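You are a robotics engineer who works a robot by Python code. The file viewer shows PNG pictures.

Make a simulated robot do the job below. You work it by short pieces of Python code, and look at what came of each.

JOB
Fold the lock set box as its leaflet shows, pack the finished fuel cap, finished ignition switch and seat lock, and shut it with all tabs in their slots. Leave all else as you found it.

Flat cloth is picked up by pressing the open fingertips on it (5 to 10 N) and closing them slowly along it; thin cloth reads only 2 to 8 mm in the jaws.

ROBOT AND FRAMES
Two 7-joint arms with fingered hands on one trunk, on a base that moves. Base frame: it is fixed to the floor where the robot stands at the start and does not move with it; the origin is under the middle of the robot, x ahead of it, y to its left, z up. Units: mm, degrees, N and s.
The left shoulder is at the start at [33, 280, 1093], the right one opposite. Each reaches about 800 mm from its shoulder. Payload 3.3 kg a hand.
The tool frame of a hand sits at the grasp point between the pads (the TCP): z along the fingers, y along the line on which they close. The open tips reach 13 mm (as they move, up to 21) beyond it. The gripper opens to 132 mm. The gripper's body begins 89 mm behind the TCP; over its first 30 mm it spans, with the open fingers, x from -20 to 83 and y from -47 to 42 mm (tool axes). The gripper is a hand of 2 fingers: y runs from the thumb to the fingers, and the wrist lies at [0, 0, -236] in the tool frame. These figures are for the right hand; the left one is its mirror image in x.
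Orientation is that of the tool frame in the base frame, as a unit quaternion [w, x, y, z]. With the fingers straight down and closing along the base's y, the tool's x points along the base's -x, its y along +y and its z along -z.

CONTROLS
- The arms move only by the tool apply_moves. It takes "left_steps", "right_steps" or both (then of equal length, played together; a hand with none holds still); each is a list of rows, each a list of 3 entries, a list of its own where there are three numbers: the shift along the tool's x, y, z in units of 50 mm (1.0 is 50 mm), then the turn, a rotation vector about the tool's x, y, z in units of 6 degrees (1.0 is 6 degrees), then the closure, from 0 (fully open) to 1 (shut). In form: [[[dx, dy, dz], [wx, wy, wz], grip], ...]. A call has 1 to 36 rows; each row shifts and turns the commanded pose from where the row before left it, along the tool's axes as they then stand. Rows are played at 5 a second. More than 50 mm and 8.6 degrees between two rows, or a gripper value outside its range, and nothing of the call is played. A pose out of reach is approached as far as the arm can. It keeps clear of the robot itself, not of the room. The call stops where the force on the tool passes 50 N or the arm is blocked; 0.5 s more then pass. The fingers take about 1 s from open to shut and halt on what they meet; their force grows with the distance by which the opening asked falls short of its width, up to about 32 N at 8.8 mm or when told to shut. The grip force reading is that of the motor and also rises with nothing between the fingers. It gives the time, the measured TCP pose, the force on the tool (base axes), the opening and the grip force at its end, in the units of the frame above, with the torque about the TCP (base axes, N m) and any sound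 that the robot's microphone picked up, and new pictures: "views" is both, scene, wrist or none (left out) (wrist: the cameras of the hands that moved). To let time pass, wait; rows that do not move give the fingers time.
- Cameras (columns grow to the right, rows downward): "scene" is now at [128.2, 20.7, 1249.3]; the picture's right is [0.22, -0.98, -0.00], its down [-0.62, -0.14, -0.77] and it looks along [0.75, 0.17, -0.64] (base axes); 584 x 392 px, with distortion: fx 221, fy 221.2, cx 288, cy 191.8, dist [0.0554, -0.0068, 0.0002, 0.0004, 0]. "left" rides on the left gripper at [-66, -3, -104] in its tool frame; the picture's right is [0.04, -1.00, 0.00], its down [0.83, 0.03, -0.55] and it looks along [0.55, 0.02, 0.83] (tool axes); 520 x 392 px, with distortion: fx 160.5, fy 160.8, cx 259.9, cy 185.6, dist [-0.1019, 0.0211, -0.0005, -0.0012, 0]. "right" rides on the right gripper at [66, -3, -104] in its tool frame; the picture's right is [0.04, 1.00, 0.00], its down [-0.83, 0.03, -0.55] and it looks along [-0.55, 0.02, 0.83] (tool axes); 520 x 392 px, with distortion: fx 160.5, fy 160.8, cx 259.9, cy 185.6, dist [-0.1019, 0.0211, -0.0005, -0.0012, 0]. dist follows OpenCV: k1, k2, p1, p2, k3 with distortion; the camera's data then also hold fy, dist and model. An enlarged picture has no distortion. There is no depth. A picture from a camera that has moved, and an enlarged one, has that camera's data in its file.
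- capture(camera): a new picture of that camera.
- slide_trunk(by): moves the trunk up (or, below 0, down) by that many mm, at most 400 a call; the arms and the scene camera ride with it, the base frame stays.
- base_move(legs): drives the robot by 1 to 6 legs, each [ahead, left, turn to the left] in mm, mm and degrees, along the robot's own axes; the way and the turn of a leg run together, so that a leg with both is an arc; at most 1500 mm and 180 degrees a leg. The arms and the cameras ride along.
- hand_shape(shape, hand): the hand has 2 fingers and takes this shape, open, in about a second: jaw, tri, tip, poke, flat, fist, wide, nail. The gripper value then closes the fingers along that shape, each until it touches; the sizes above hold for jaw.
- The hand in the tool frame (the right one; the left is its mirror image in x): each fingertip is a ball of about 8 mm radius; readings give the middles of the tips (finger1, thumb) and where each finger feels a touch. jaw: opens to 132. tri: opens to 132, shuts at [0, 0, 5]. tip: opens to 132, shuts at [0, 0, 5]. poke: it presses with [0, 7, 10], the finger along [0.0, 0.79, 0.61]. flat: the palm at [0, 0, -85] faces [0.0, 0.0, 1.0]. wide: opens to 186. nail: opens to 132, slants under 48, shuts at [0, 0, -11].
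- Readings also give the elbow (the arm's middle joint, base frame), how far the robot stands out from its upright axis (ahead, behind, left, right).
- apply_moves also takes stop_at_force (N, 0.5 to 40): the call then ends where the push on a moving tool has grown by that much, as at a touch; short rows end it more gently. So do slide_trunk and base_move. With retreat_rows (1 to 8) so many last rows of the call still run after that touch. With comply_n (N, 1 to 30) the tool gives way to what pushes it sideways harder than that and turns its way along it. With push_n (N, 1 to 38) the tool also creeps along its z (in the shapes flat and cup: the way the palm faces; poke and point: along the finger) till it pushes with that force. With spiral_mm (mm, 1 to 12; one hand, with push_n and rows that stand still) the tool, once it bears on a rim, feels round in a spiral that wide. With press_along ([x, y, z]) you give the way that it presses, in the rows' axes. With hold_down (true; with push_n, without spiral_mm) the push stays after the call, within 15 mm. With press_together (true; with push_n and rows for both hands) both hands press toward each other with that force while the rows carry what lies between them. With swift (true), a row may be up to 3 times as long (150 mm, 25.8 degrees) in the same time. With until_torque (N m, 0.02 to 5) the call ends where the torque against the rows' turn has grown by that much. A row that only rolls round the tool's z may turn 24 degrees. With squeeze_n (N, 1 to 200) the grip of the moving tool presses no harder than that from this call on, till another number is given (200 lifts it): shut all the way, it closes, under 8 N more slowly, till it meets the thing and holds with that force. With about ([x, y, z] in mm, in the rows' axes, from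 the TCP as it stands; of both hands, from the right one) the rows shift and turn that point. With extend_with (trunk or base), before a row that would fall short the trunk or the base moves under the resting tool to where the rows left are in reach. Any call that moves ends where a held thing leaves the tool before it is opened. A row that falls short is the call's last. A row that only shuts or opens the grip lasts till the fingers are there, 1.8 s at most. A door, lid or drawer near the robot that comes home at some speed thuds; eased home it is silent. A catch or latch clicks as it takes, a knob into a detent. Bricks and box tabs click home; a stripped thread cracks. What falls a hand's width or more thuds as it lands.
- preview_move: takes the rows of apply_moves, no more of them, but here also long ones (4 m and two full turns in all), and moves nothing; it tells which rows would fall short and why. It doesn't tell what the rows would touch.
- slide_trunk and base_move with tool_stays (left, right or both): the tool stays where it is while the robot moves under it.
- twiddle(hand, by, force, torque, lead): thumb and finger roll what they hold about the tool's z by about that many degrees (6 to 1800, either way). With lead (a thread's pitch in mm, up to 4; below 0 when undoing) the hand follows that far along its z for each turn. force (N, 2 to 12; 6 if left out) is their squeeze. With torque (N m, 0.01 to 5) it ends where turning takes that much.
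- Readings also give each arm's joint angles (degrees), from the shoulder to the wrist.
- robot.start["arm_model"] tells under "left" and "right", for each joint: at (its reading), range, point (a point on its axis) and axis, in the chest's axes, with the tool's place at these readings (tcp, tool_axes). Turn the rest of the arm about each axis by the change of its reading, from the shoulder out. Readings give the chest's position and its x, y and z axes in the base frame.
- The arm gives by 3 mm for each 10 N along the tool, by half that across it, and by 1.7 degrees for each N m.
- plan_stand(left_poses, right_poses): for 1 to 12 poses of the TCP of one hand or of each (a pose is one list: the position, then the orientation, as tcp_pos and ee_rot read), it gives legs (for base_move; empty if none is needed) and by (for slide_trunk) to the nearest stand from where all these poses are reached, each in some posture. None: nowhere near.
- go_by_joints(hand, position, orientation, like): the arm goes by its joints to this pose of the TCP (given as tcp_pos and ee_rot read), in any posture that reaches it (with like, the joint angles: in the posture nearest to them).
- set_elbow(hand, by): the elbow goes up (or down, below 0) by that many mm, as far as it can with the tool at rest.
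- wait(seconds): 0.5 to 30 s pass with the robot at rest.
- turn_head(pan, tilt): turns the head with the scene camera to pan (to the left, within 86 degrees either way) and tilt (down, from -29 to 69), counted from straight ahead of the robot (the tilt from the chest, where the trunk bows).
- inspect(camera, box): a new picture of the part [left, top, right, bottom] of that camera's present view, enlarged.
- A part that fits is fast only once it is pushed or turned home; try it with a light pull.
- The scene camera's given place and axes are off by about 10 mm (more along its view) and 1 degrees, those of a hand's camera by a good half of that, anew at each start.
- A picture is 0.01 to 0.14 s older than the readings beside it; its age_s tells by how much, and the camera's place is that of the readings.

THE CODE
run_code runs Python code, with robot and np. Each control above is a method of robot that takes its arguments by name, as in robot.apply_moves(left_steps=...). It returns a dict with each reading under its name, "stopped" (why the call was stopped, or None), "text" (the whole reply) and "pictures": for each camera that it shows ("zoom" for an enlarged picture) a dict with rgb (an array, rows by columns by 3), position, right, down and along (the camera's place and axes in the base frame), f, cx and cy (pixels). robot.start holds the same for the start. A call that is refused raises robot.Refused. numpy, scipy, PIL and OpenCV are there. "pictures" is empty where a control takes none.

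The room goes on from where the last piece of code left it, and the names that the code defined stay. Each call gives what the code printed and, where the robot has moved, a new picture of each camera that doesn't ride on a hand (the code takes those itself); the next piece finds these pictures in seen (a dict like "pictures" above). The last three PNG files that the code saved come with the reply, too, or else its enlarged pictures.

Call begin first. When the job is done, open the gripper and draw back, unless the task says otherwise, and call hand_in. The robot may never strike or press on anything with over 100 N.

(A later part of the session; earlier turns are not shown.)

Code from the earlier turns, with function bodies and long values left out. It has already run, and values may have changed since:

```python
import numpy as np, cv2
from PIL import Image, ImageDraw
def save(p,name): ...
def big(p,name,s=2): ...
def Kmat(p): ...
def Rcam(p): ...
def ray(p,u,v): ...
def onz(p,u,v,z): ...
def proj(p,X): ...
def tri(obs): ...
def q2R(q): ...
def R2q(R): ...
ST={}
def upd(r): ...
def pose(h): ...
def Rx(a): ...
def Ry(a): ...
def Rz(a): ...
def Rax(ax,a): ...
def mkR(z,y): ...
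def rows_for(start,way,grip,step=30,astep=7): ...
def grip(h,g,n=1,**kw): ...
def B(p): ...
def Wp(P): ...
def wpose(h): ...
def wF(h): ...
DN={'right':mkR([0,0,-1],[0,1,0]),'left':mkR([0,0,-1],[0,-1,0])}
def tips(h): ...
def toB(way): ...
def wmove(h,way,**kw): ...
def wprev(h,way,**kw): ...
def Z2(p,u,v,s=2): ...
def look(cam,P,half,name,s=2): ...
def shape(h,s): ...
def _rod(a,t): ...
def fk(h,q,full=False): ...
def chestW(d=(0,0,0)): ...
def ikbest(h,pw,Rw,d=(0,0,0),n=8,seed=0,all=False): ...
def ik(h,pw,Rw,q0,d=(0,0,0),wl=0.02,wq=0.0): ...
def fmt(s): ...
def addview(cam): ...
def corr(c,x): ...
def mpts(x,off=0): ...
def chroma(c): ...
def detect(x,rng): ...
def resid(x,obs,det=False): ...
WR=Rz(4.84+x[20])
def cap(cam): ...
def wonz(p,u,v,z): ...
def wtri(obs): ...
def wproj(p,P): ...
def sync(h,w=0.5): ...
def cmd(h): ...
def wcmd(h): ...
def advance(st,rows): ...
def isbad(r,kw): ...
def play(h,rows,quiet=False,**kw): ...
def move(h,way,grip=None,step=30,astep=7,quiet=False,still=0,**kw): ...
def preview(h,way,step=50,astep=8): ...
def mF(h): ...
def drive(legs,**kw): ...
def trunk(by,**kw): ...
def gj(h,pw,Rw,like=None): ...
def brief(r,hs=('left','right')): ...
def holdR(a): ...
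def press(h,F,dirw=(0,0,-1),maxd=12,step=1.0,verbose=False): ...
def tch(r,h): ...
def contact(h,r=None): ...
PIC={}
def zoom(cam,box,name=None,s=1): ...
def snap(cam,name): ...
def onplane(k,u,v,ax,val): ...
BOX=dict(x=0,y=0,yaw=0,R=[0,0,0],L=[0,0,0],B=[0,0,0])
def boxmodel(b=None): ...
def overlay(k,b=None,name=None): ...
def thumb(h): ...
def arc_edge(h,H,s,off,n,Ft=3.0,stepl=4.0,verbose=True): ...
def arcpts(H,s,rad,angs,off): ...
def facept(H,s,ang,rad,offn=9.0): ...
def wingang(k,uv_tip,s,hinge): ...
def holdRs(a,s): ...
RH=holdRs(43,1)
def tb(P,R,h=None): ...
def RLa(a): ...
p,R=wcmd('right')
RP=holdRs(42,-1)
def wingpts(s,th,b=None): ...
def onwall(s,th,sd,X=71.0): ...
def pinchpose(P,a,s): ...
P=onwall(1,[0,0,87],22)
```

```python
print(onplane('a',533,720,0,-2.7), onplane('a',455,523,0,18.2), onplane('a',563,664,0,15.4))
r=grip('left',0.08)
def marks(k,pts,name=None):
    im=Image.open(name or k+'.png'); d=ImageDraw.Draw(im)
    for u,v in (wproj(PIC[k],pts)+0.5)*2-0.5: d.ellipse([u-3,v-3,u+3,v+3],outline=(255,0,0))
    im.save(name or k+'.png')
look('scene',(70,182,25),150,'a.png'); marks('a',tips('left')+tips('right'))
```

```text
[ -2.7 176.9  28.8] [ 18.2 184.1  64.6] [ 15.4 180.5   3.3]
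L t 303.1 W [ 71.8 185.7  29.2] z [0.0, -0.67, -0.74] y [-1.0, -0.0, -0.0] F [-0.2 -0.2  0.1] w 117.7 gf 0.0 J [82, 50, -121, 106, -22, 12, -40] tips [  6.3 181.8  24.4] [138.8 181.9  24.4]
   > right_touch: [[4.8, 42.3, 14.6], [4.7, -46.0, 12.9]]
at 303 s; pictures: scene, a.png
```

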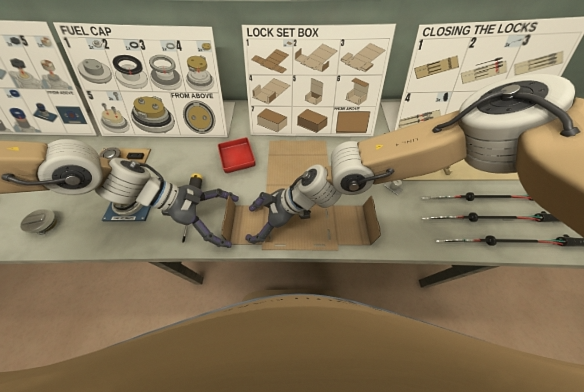

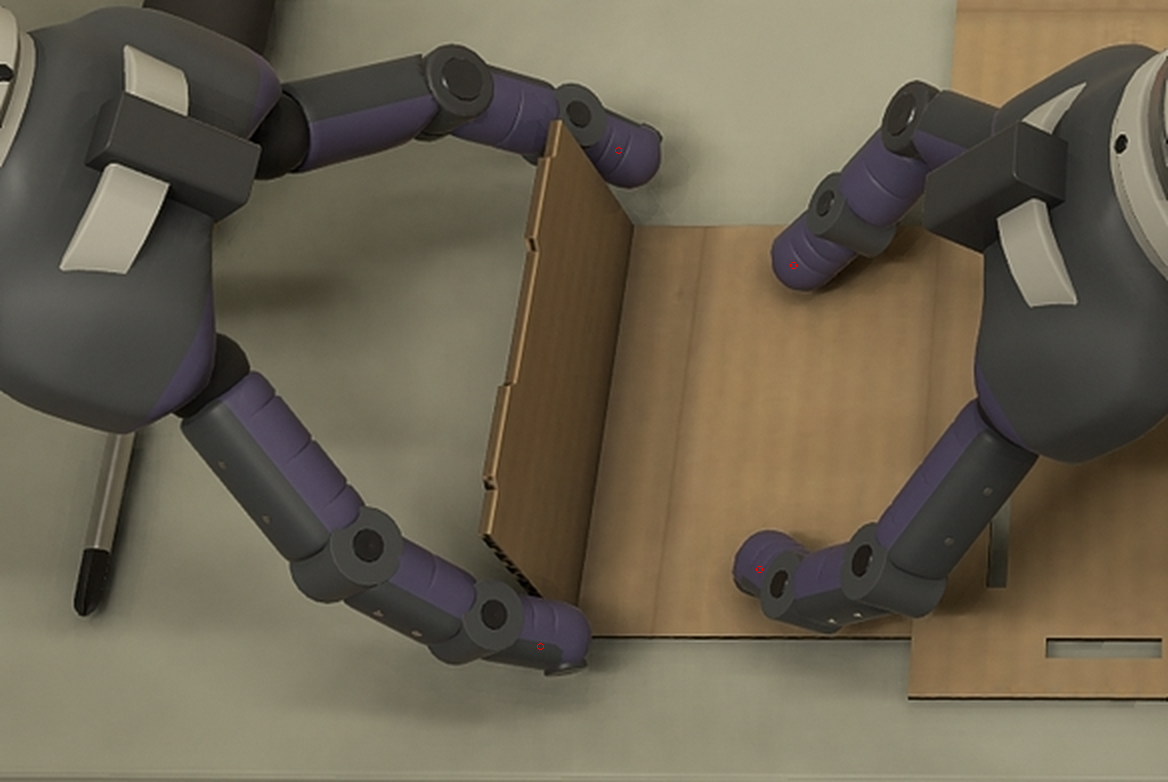

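```python
HO={'left':np.array([0.3,4.0,0]),'right':np.array([0,0,0.])}
r=wmove('left',[pinchpose(P+HO['left'],42,1)],still=2)
r=grip('left',0.35,n=3,squeeze_n=10)
print(r['text'])
look('scene',(70,182,25),150,'a.png'); marks('a',tips('left')+tips('right'))
```

```text
L t 304.0 W [ 69.6 188.3  28.8] z [0.0, -0.67, -0.74] y [-1.0, -0.0, -0.0] F [ 0.  -0.   0.6] w 121.9 gf 0.1 J [82, 51, -121, 106, -22, 12, -40] tips [  0.8 185.6  24.5] [138.2 185.5  25.6]
   > right_touch: [[4.4, 42.0, 13.4], [5.3, -45.4, 14.3]]
L t 305.5 W [ 69.7 188.2  28.9] z [0.0, -0.67, -0.74] y [-1.0, -0.0, 0.0] F [ 0.4 -0.3  0.3] w 104.8 gf 10.0 J [82, 51, -121, 106, -22, 12, -40] tips [ 10.2 183.8  24.9] [131.8 184.6  25.4]
   > left_touch: [[-1.8, 54.6, 5.4], [0.0, -56.4, 3.8]]
   > right_touch: [[5.3, 41.9, 14.2], [5.1, -45.6, 13.0]]
time_s: 305.5
left_tcp_pos: [645.6, 262.5, 828.9]
left_ee_rot: [0.245, 0.684, -0.635, 0.263]
left_force: [0.2, -0.7, 0.7]
left_mean force: [0.42, -0.3, 0.29]
left_moment: [0.01, 0.03, 0.08]
left_width: 104.8
left_grip_force: 10.0
left_shape: jaw
left_fingertips: [[0.3, 59.5, 5.8], [0.6, -62.1, 5.1]]
left_touch: [[-1.8, 54.6, 5.4], [0.0, -56.4, 3.8]]
left_joint angles: [82.5, 51.0, -121.3, 106.5, -22.2, 12.1, -39.9]
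left_elbow: [508.0, 576.2, 1182.7]
right_tcp_pos: [650.5, 206.3, 815.0]
right_ee_rot: [-0.252, 0.678, -0.635, -0.272]
right_force: [-1.1, -3.0, 16.8]
right_mean force: [-0.56, -2.43, 17.21]
right_moment: [0.04, 0.05, 0.02]
right_width: 66.0
right_grip_force: 0.1
right_shape: jaw
right_fingertips: [[-0.6, 40.9, 4.9], [0.5, -41.1, 4.8]]
right_touch: [[5.3, 41.9, 14.2], [5.1, -45.6, 13.0]]
right_joint angles: [78.2, 2.8, -120.8, 87.2, -14.4, -5.4, -10.7]
right_elbow: [661.1, -172.1, 1149.4]
left joints allow a turn about the tool's z of: [140.0, -220.0]
trunk travel left (down, up): [-509.0, 252.0]
robot x, y, heading: [335.6, 67.6, 5.4]
stands out: [405.0, 306.0, 566.0, 345.0]
chest position: [341.0, 70.6, 1225.8]
chest axes: [[0.9957, 0.0901, -0.0205], [-0.0902, 0.9959, -0.0007], [0.0204, 0.0026, 0.9998]]
head pan, tilt: [0.0, 58.0]
at 306 s; pictures: scene, a.png
```

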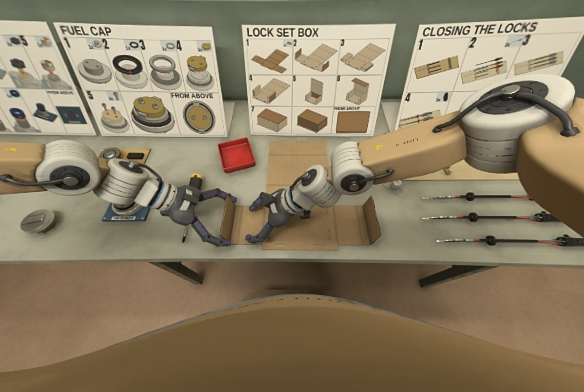

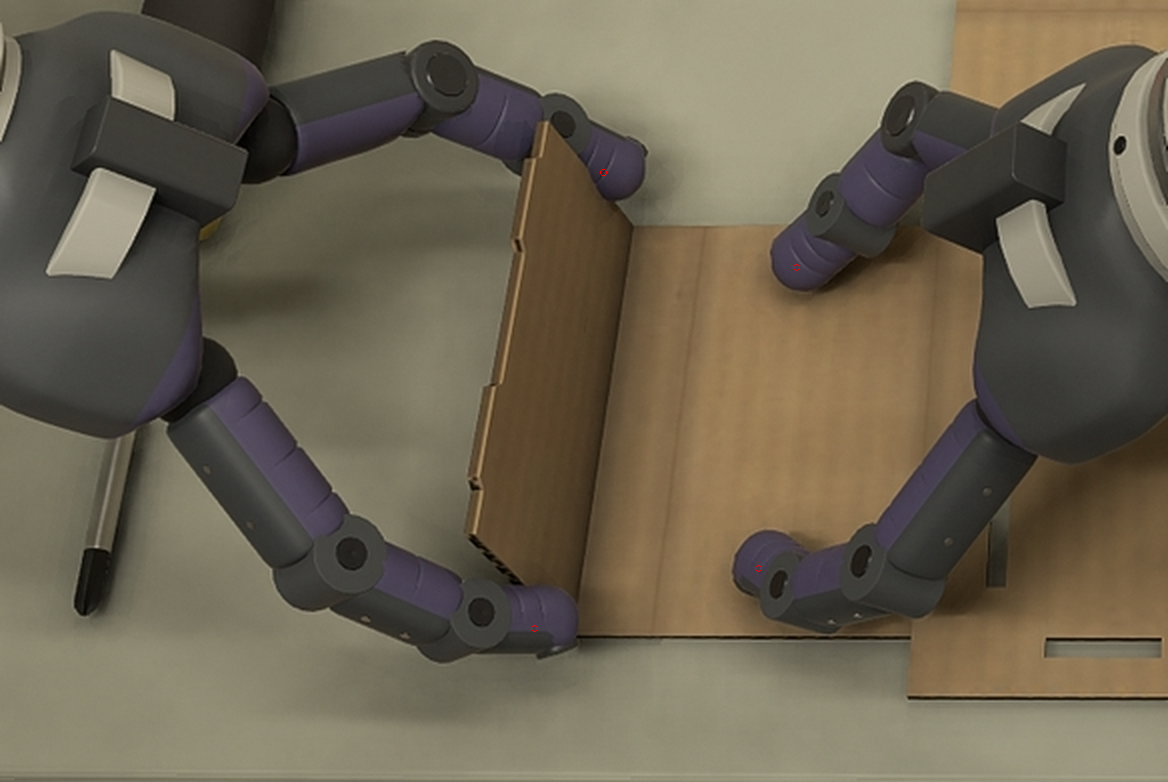

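```python
def swing2(h,s,angs,sd,afun,th3=87,still=2,th1=0):
    r=wmove(h,[pinchpose(onwall(s,[th1,t,th3],sd)+HO[h],afun(t),s) for t in angs],still=still,quiet=True)
    o='left' if h=='right' else 'right'
    print(angs[-1],'F',mF(h),'M',np.round(WR.T@np.array(ST[h+'_moment']),2).tolist(),'hold',mF(o),'w',ST[h+'_width'],tch(r,h),np.round(ST[h+'_joint angles']).tolist()); return r
HO['left']=np.array([0.3,3.2,0.5])
af=lambda t: 42-t*0.95
r=swing2('left',1,list(range(2,16,2)),22.5,af)
r=swing2('left',1,list(range(16,31,2)),22.5,af)
look('scene',(60,170,25),110,'a.png'); BOX['L']=[0,30,87]; overlay('a')
```

```text
14 F [ 0.6 -0.9 -2.4] M [-0.07, 0.06, 0.28] hold [-0.7 -1.7 17.6] w 96.8 left_touch: [[-2.5, 54.1, -7.9], [0.3, -53.9, -16.5]] [89.0, 43.0, -120.0, 112.0, -35.0, 0.0, -27.0]
30 F [ 2.6  0.  -5.2] M [-0.05, -0.04, 0.26] hold [-1.2 -0.8 17.1] w 96.2 left_touch: [[-3.6, 54.0, -7.8], [0.4, -52.9, -18.0]] [95.0, 28.0, -119.0, 113.0, -49.0, -6.0, -10.0]
at 310 s; pictures: scene, a.png
```

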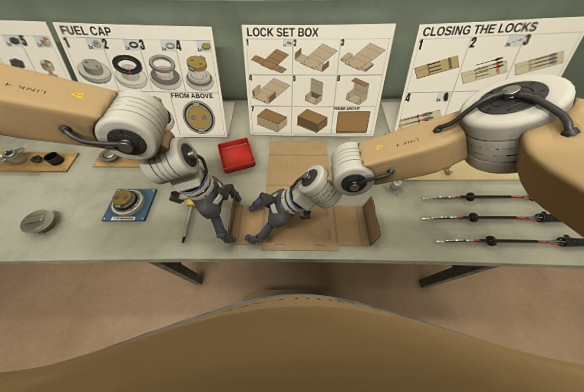

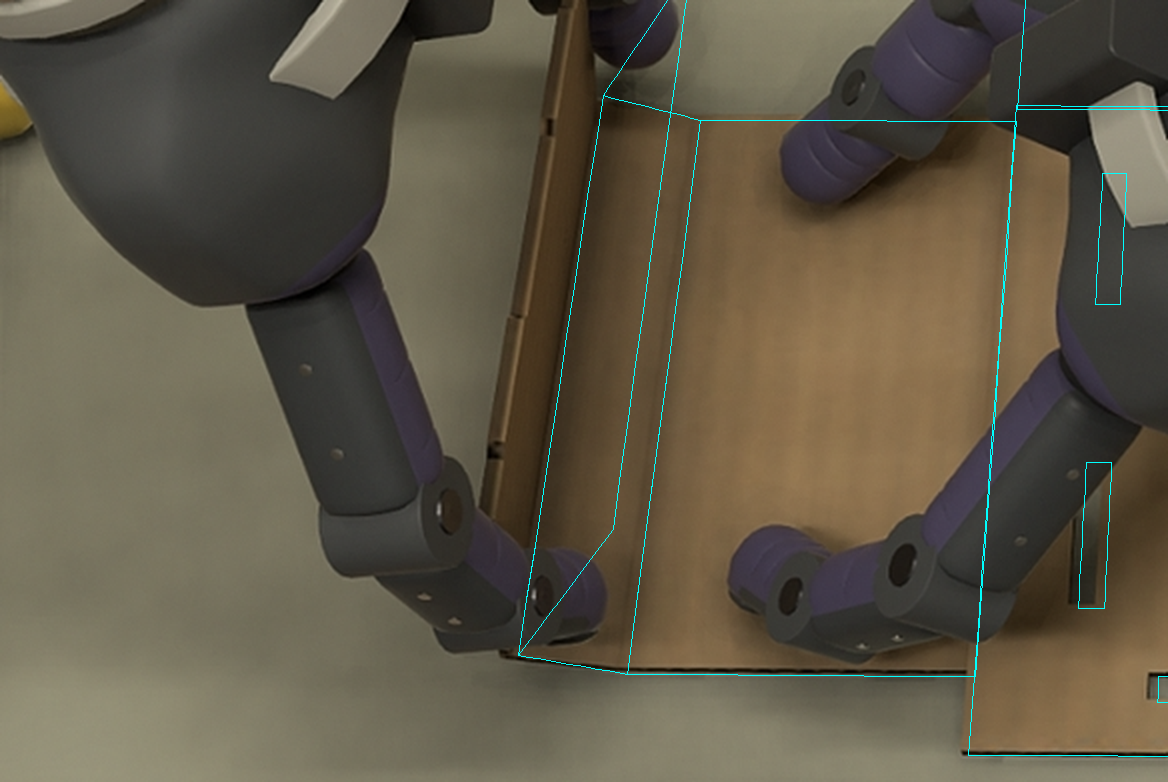

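```python
r=upd(robot.wait(seconds=0.5)); print(tch(r,'left'), mF('left'))
p,R=wpose('left'); 
print([p+R@np.array(t)-HO['left'] for t in r['left_touch']])
print('h3',onplane('a',505,652,0,15.4),'tab',onplane('a',495,450,0,30.5),'h2',onplane('a',625,669,0,15.4))
snap('left','b.png'); look('right',(71,170,30),130,'c.png')
```

```text
left_touch: [[-4.1, 53.5, -7.9], [0.4, -53.5, -17.7]] [ 2.9 -0.9 -5.8]
[array([ 17.1, 173. ,  44.1]), array([124.1, 172.5,  55.1])]
h3 [ 15.4 180.   13.4] tab [ 30.5 170.5  69.7] h2 [ 15.4 160.5   4.5]
at 310 s; pictures: scene, b.png, c.png
```

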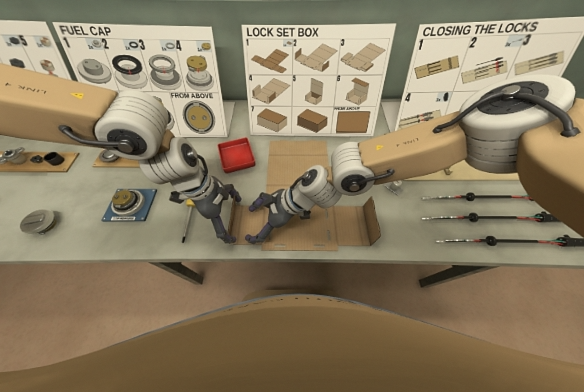

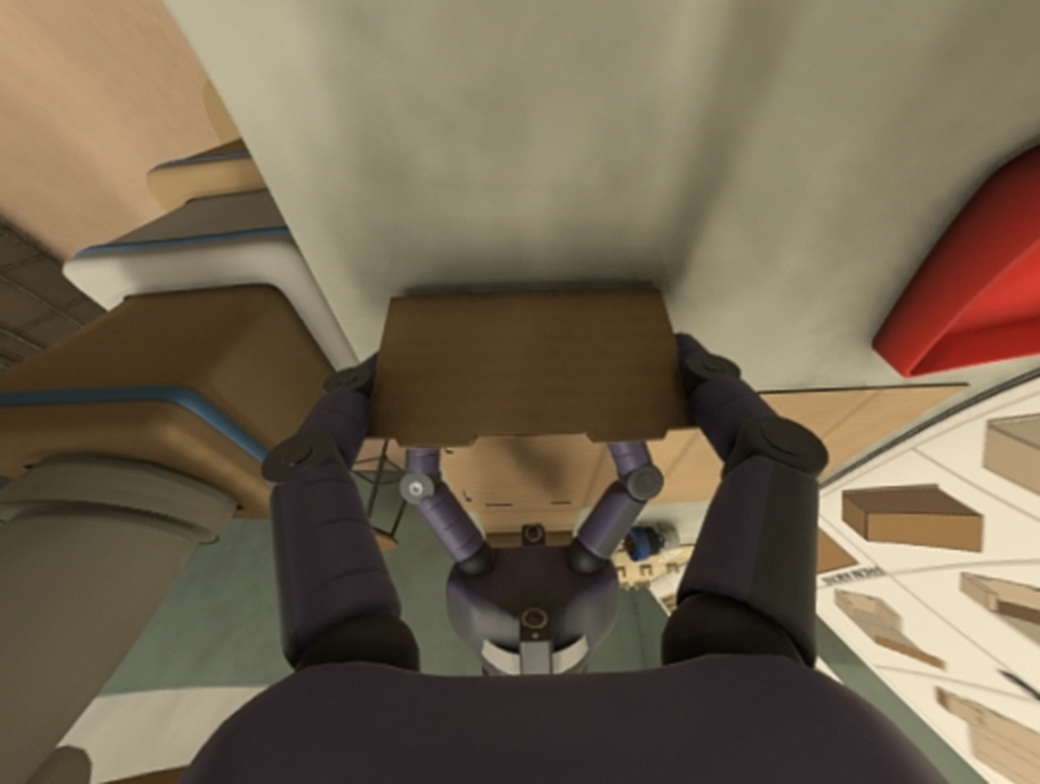

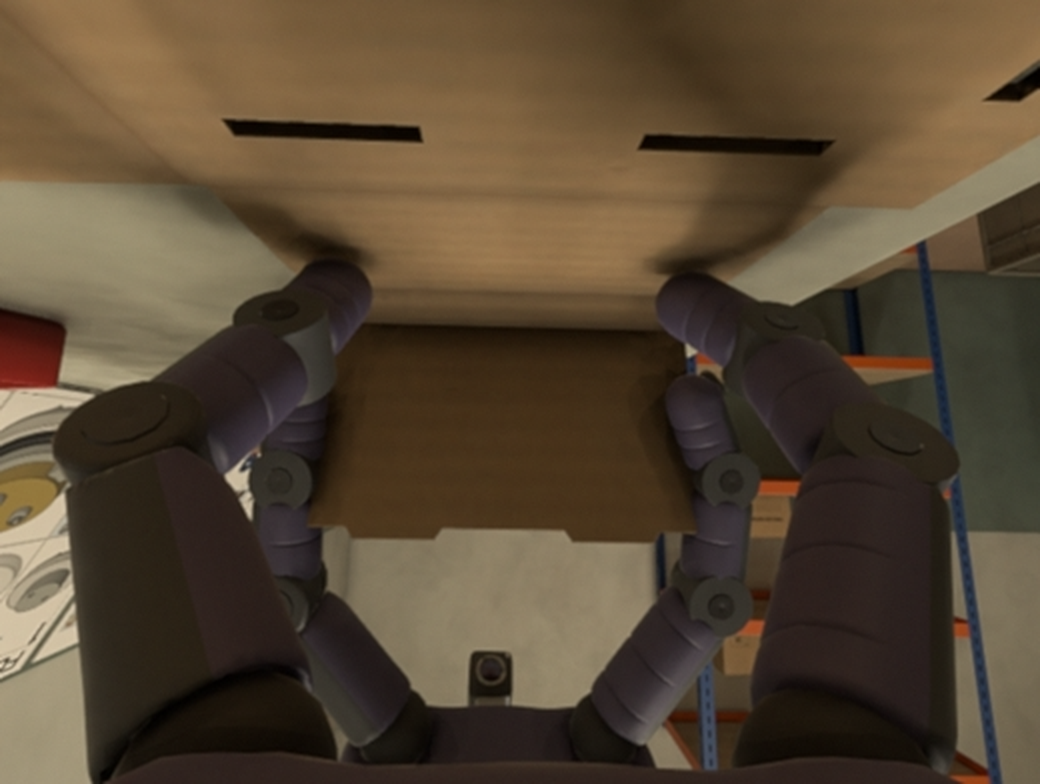

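```python
def rot_about(h,H,s,angs,frac=1.0,piv=None,still=2):
    """turn commanded pose about the X-parallel line through H; folding sense of side s"""
    p,R=wcmd(h); way=[]; H=np.array(H,float)+HO[h]
    piv=np.zeros(3) if piv is None else np.array(piv,float)
    c=p+R@piv
    for a in angs:
        Q=Rx(s*a); Rn=Rx(s*a*frac)@R; way.append((H+Q@(c-H)-Rn@piv,Rn))
    r=wmove(h,way,still=still,quiet=True); o='left' if h=='right' else 'right'
    print(angs[-1],'F',mF(h),'hold',mF(o),'w',ST[h+'_width'],tch(r,h),np.round(ST[h+'_joint angles']).tolist()); return r
H2L=np.array([71,160.7,1.5])
for k in range(3):
    r=rot_about('left',H2L,1,[2,4,6,8,10,12])
    if np.linalg.norm(mF('left'))<1: break
r=upd(robot.wait(seconds=3)); print(mF('left'))
look('scene',(60,160,25),110,'a.png'); BOX['L']=[0,66,68]; overlay('a'); look('right',(71,170,30),130,'c.png')
```

```text
12 F [ 2.6  1.6 -5.6] hold [-0.5  0.2 16.4] w 95.5 left_touch: [[-4.4, 53.9, -7.9], [-0.4, -54.0, -17.6]] [97.0, 14.0, -119.0, 108.0, -60.0, -4.0, 2.0]
12 F [ 3.2  1.7 -6.1] hold [-0.1  0.5 16.5] w 95.2 left_touch: [[-4.2, 54.1, -7.5], [-0.1, -54.1, -18.3]] [97.0, -1.0, -120.0, 99.0, -70.0, 2.0, 8.0]
12 F [ 2.7  2.6 -5.4] hold [-0.4  0.6 15.7] w 94.9 left_touch: [[-4.0, 54.1, -8.2], [-0.3, -54.1, -18.1]] [95.0, -16.0, -124.0, 84.0, -78.0, 10.0, 7.0]
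[ 2.6  2.2 -4.8]
at 319 s; pictures: scene, a.png, c.png
```

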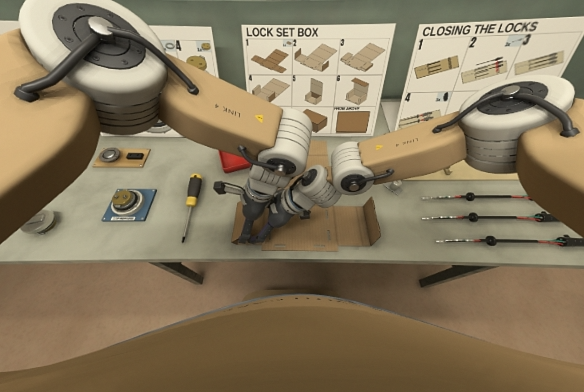

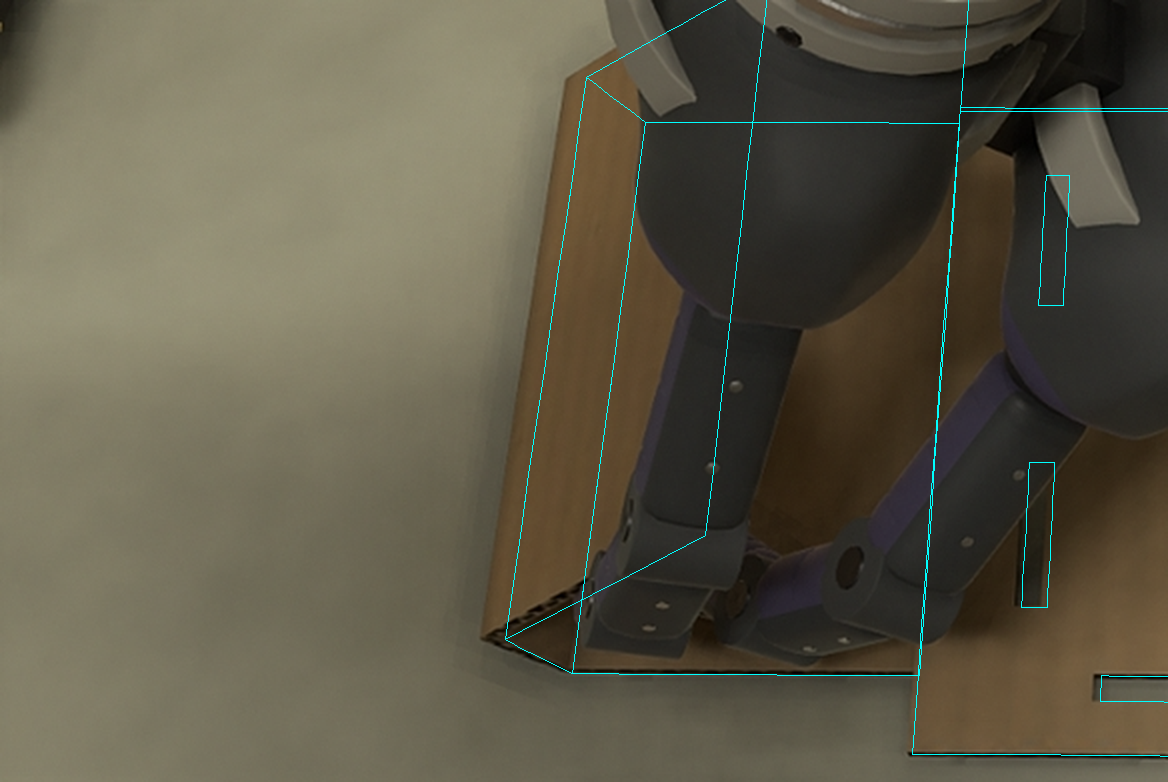

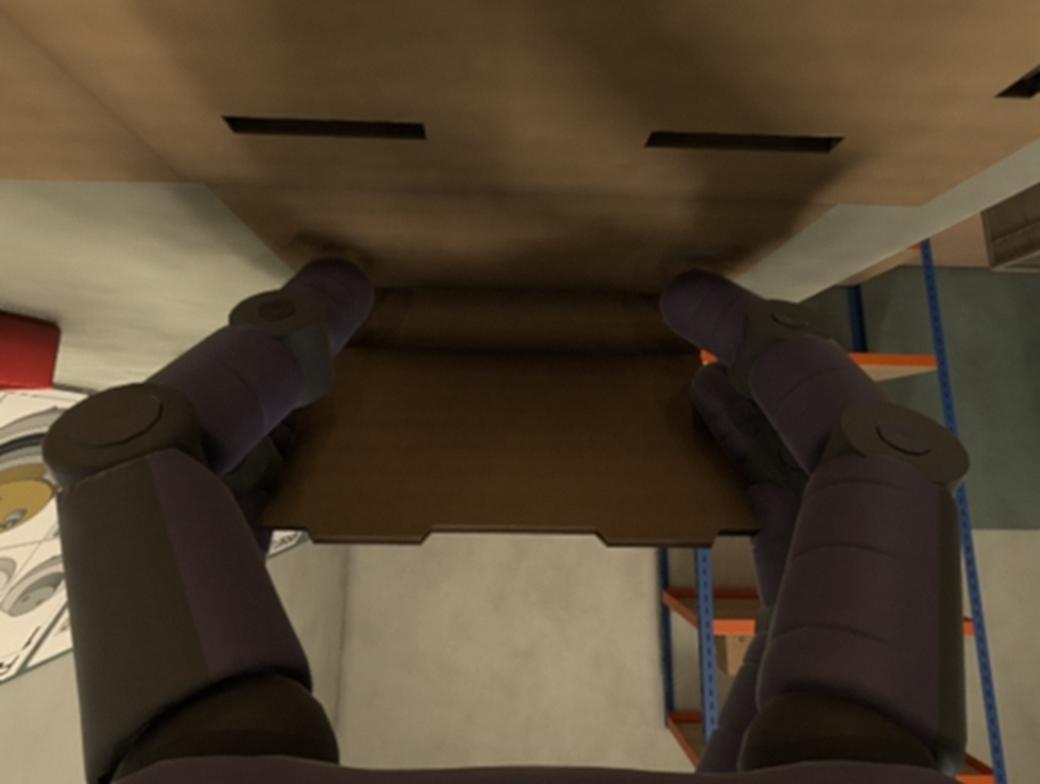

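```python
r=upd(robot.wait(seconds=2))
r=grip('left',0.0,n=2)
p,R=wcmd('left')
r=wmove('left',[(p+[0,12,25],holdRs(-10,-1)),(p+[0,60,70],holdRs(25,-1))],still=1,step=12)
look('scene',(60,160,25),110,'a.png'); BOX['L']=[0,36,87]; overlay('a')
```

```text
L t 323.4 W [ 72.3 148.4  36.3] z [-0.0, 0.38, -0.92] y [-1.0, -0.01, -0.0] F [ 0.1  0.2 -0.4] w 131.5 gf 0.1 J [95, -16, -124, 83, -78, 10, 6] tips [ -3.3 149.6  31.5] [146.8 150.7  31. ]
   > right_touch: [[5.2, 42.1, 13.5], [5.2, -46.1, 13.9]]
L t 326.5 W [ 72.3 209.6 107.6] z [0.0, -0.43, -0.9] y [-1.0, -0.0, -0.0] F [-0.4  0.1 -0.8] w 131.5 gf 0.1 J [102, 48, -117, 121, -47, 6, -20] tips [ -3.3 207.1 103. ] [146.8 207.1 102.8]
   > right_touch: [[5.3, 42.0, 14.2], [4.3, -46.7, 12.5]]
at 326 s; pictures: scene, a.png
```

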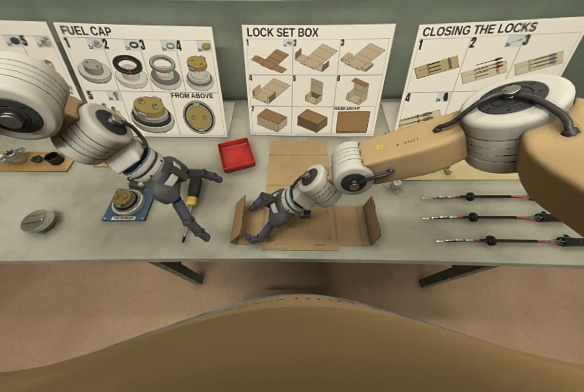

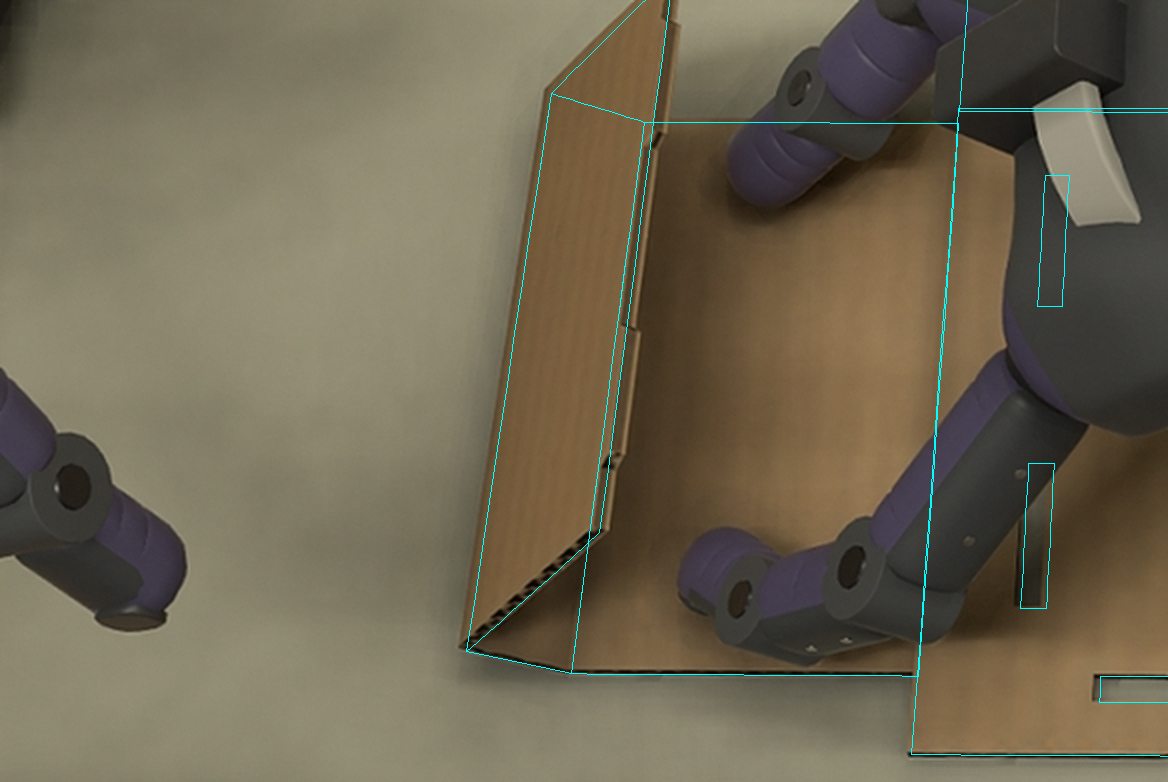

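```python
BOX.update(y=1.5,x=1.0,L=[0,37,87])
p,R=wcmd('right')
r=wmove('right',[(p+[0,-4,10],R),((70.5,104.5,24),R)],quiet=True,step=10)
r=grip('right',0.36,n=2)
r=wmove('right',[((70.5,104.5,18.5),RH)],still=2,quiet=True)
r=press('right',19,step=1.5)
r=wmove('left',[((71,240,110),Rz(-45)@Rx(-28)@DN['left']),((71,240,100),RLa(28))],quiet=True)
r=shape('left','poke'); r=upd(robot.wait(seconds=1)); TB=np.array(ST['left_fingertips'][1]); print(TB)
r=wmove('left',[tb((71,215,40),RLa(28)),tb((71,200,10),RLa(28))],still=2,step=15)
look('scene',(60,150,25),130,'a.png'); overlay('a')
```

```text
R t 328.8 W [ 71.  103.8  23.2] z [-0.01, 0.68, -0.73] y [-1.0, -0.01, 0.0] F [-0.1 -0.2 -0. ] w 82.5 gf 0.0 J [80, 8, -121, 93, -15, -6, -12] tips [ 20.8 107.2  19.1] [121.2 107.9  19.1]
R t 335.1 W [ 71.7 103.7  16.5] z [-0.0, 0.69, -0.72] y [-1.0, -0.0, 0.0] F [-1.8 -3.9 19.6] w 85.1 gf 0.1 J [78, 8, -121, 92, -13, -6, -13] tips [ 20.6 106.7  12.6] [121.5 106.8  12.7]
   > right_touch: [[4.9, 52.7, 13.9], [5.5, -55.9, 13.0]]
[ 0.2 -0.4  4.9]
L t 343.8 W [ 68.4 201.8  16.7] z [0.0, -0.47, -0.88] y [0.01, -0.88, 0.47] F [ 0.1  0.1 -0.1] w 0.2 gf 0.1 J [79, 47, -110, 109, -42, -1, 55] tips [ 68.2 207.4  50.3] [ 68.6 199.8  12.2]
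   > right_touch: [[5.4, 53.5, 13.4], [4.8, -55.1, 12.2]]
at 344 s; pictures: scene, a.png
```

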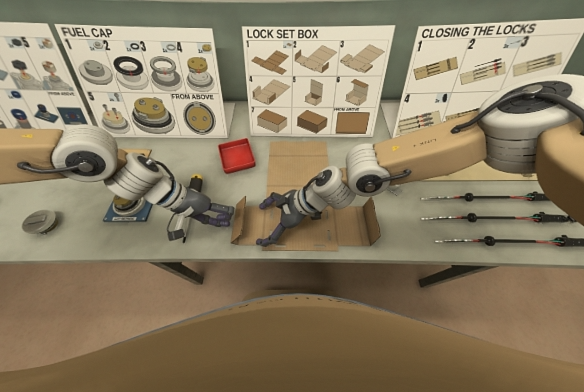

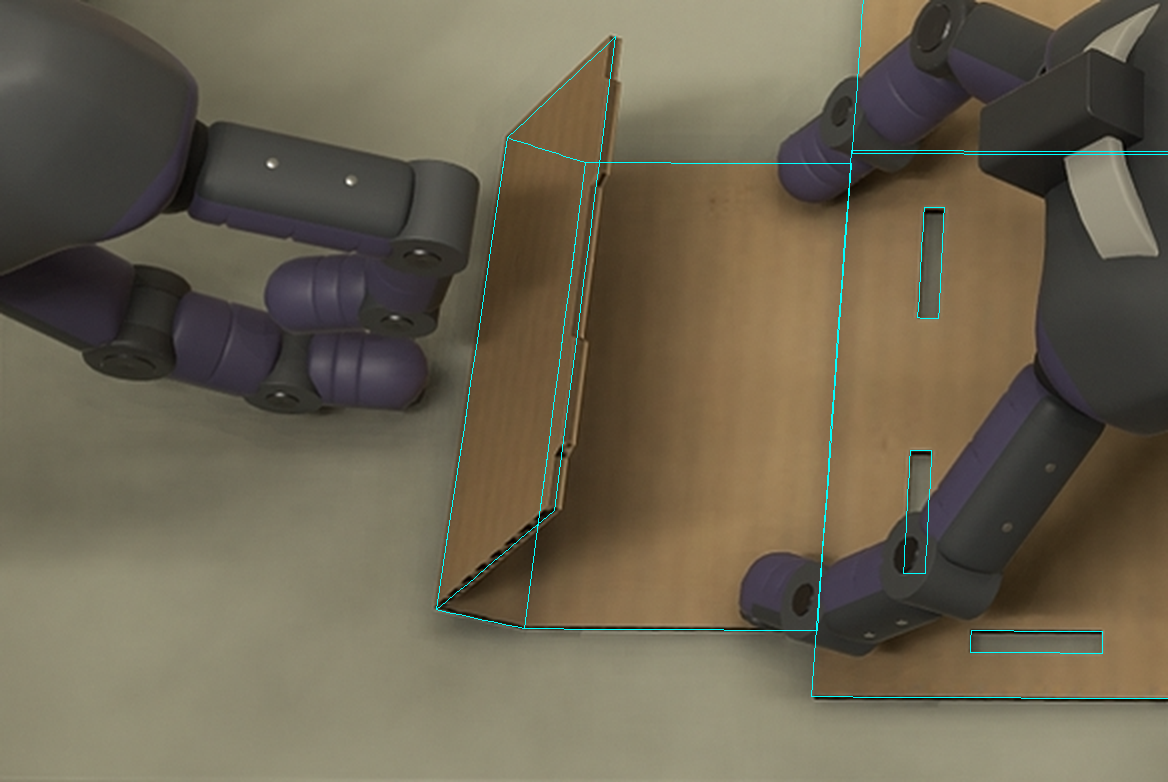

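```python
def strippt(s,th,rho,offn=9.0):
    a=np.radians(th); return np.array([71+BOX['x'],BOX['y']+s*(159.7+rho*np.cos(a)+offn*np.sin(a)),max(9.3,1.5+rho*np.sin(a)-offn*np.cos(a))])
rho=lambda t: np.interp(t,[35,60,80,95,115],[23,19,17,16,15])
HO['left']=np.array([0.3,3.2,0])
def pushstrip(h,s,angs,R):
    r=wmove(h,[tb(strippt(s,t,rho(t))+HO[h],R) for t in angs],still=2,quiet=True,step=6); o='left' if h=='right' else 'right'
    print(angs[-1],thumb(h),'F',mF(h),'hold',mF(o),tch(r,h),tch(r,o)); return r
for a0,a1 in [(35,50),(53,65),(68,80)]:
    r=pushstrip('left',1,list(range(a0,a1+1,3)),RLa(28))
    if np.linalg.norm(mF('left'))>12: break
look('scene',(60,150,25),130,'a.png'); BOX['L']=[0,80,87]; overlay('a')
```

```text
50 [ 72.7 184.2  15. ] F [-0.3  2.8  0. ] hold [-1.2 -3.3 19.7] left_touch: [-, [0.9, 6.3, 6.4]] right_touch: [[4.1, 52.6, 15.4], [5.5, -56.4, 13.1]]
65 [ 71.8 179.9  16.8] F [ 0.2  3.7 -0.6] hold [-1.6 -3.3 20. ] left_touch: [-, [0.6, 6.5, 6.1]] right_touch: [[5.3, 53.2, 14.4], [4.8, -55.9, 13.4]]
80 [ 71.6 176.6  19.1] F [ 0.8  3.2 -1.3] hold [-0.8 -3.  19.4] left_touch: [-, [-0.2, 6.2, 7.3]] right_touch: [[5.6, 52.8, 14.0], [4.7, -56.1, 13.0]]
at 349 s; pictures: scene, a.png
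```

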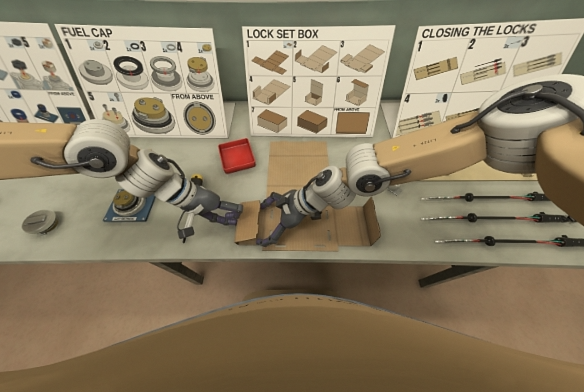

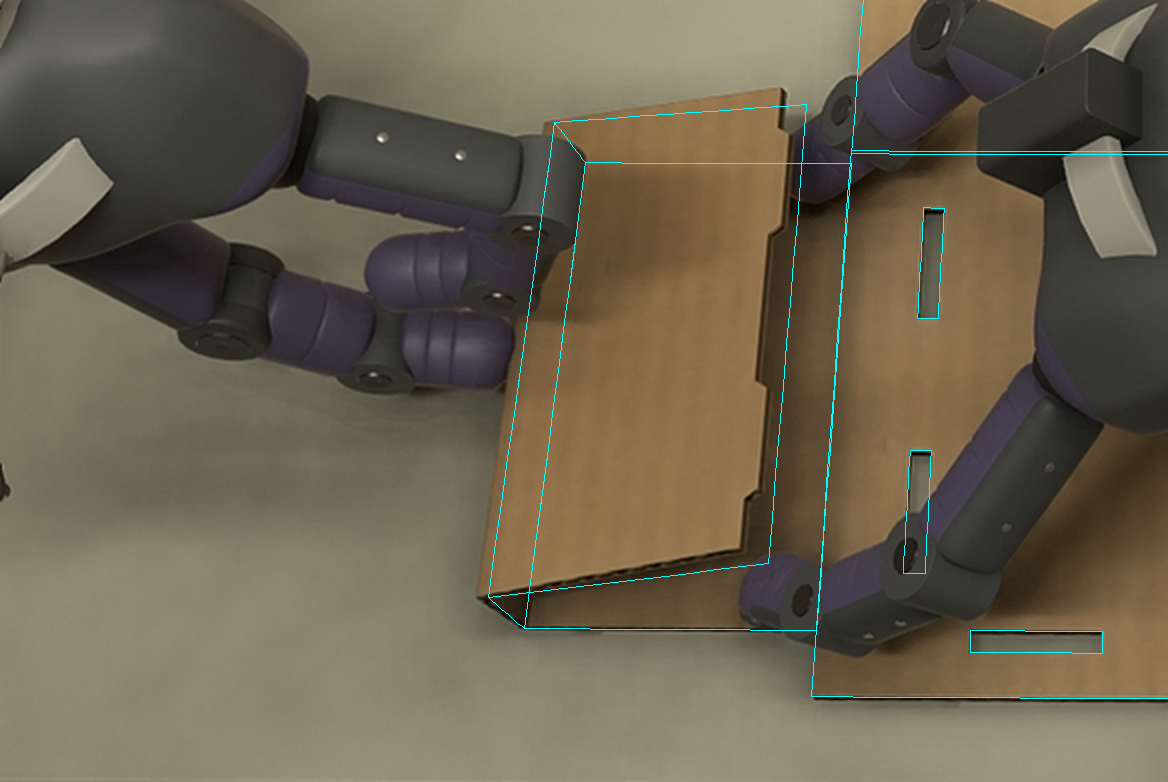

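```python
for a0,a1 in [(83,95),(98,107),(110,119)]:
    r=pushstrip('left',1,list(range(a0,a1+1,3)),RLa(28))
    if np.linalg.norm(mF('left'))>12: break
r=upd(robot.wait(seconds=4)); print(mF('left'))
look('scene',(60,150,25),110,'a.png'); BOX['L']=[0,110,65]; overlay('a'); look('left',(20,140,15),70,'b.png')
```

```text
95 [ 72.7 171.8  20.2] F [-0.   4.  -1.8] hold [-0.6 -3.9 20.5] left_touch: [-, [0.1, 6.0, 7.5]] right_touch: [[5.6, 52.6, 14.6], [4.8, -55.8, 13.2]]
107 [ 72.1 170.3  21.6] F [-1.4  7.2 -0.3] hold [-1.2 -3.7 19.6] left_touch: [-, [-1.3, 2.7, 11.9]] right_touch: [[5.1, 53.8, 14.4], [3.4, -55.5, 12.1]]
119 [ 73.  169.2  21. ] F [-0.3 11.4  1.4] hold [-0.7 -4.4 19.5] left_touch: [-, [-0.6, 1.4, 12.9]] right_touch: [[4.8, 53.6, 13.8], [4.6, -56.0, 13.4]]
[-0.1  7.2 -0.1]
at 359 s; pictures: scene, a.png, b.png
```

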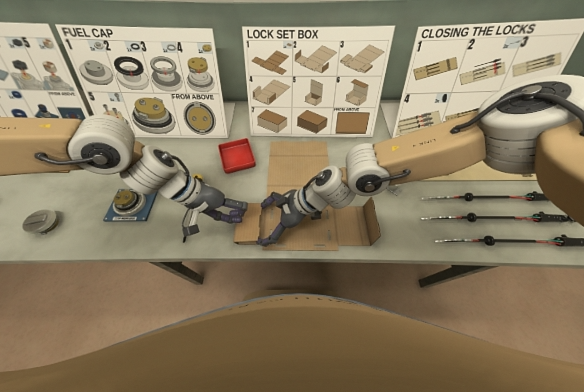

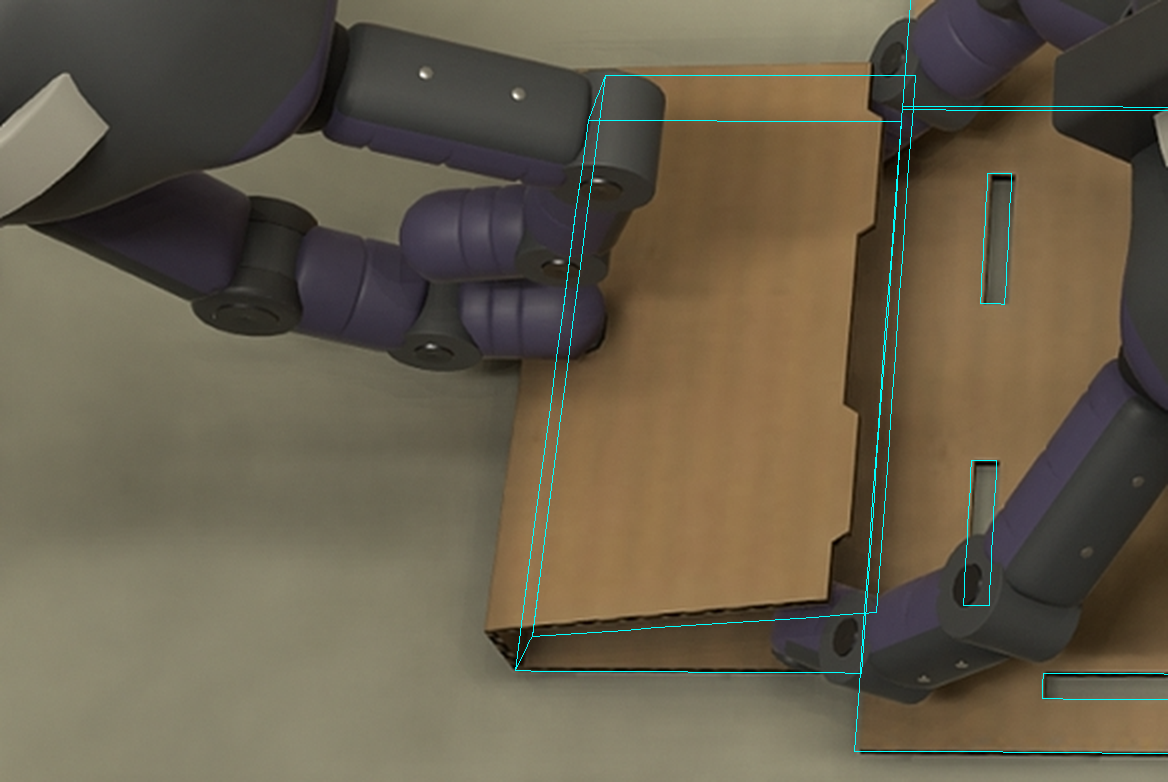

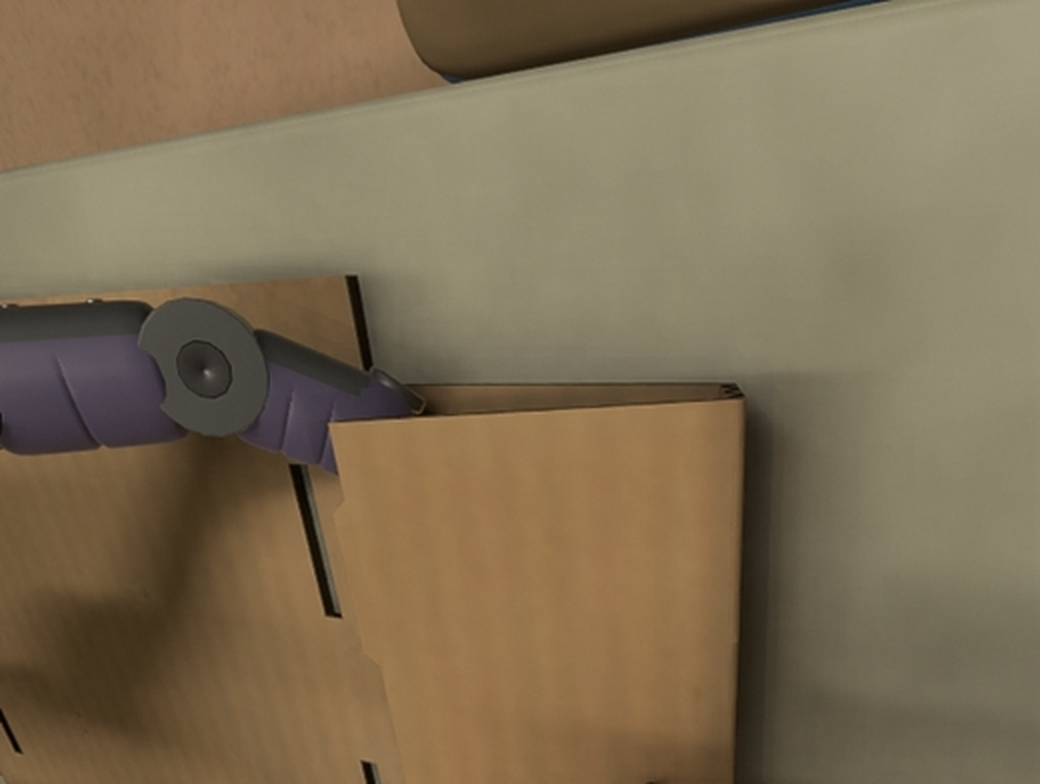

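```python
r=wmove('left',[tb((71,180,23),RLa(28)),tb((71,200,24),RLa(17))],still=1,step=5)
p,R=wcmd('right')
r=wmove('right',[(p+[0,-3,8],R),((70.5,58,26),R),((70.5,58,18.5),RH)],quiet=True,step=10,still=1)
r=press('right',19,step=1.5)
look('scene',(60,140,25),110,'a.png'); BOX['L']=[0,65,87]; overlay('a')
```

```text
L t 362.2 W [ 71.8 199.4  31.1] z [0.0, -0.29, -0.96] y [0.01, -0.96, 0.29] F [-0.7  0.1 -0.3] w 0.2 gf 0.0 J [88, 39, -111, 113, -53, -6, 70] tips [ 71.5 198.4  65.2] [ 71.6 198.   25.9]
   > right_touch: [[4.7, 52.6, 15.1], [5.5, -56.1, 13.4]]
R t 370.3 W [71.1 58.  14.7] z [-0.01, 0.69, -0.72] y [-1.0, -0.0, 0.01] F [-0.1 -4.2 19.6] w 84.6 gf 0.0 J [80, 16, -124, 98, -12, -5, -17] tips [19.6 60.7 10.9] [122.7  61.6  11.3]
   > right_touch: [[5.0, 53.3, 13.9], [4.9, -56.0, 13.1]]
at 370 s; pictures: scene, a.png
```

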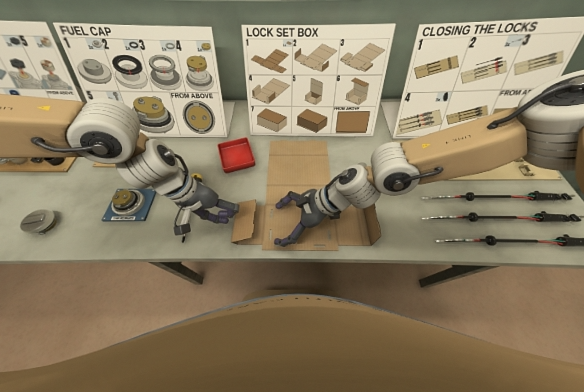

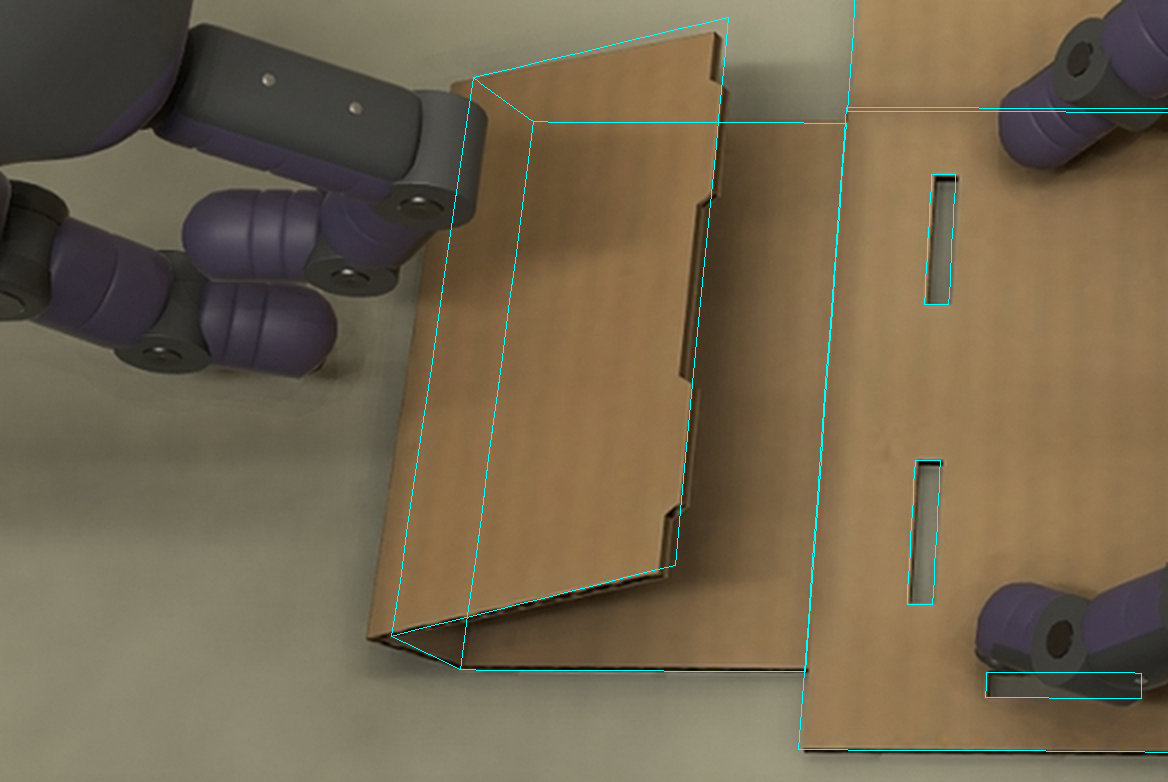

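```python
print('corner',onplane('a',368,637,0,15.7),'tip top',onplane('a',659,571,0,18.5),'tip bot',onplane('a',667,576,0,18.5),'h2',onplane('a',461,668,0,15.7),'basecorner',wonz(*Z2(PIC['a'],804,747),3))
look('left',(30,140,25),80,'b.png'); overlay('b'); look('right',(71,140,20),110,'c.png'); overlay('c')
```

```text
corner [ 15.7 174.   19.1] tip top [ 18.5 118.7  45.5] tip bot [ 18.5 117.7  43.1] h2 [ 15.7 161.    2.5] basecorner [ 1.5 97.6  3. ]
at 370 s; pictures: b.png, c.png
```

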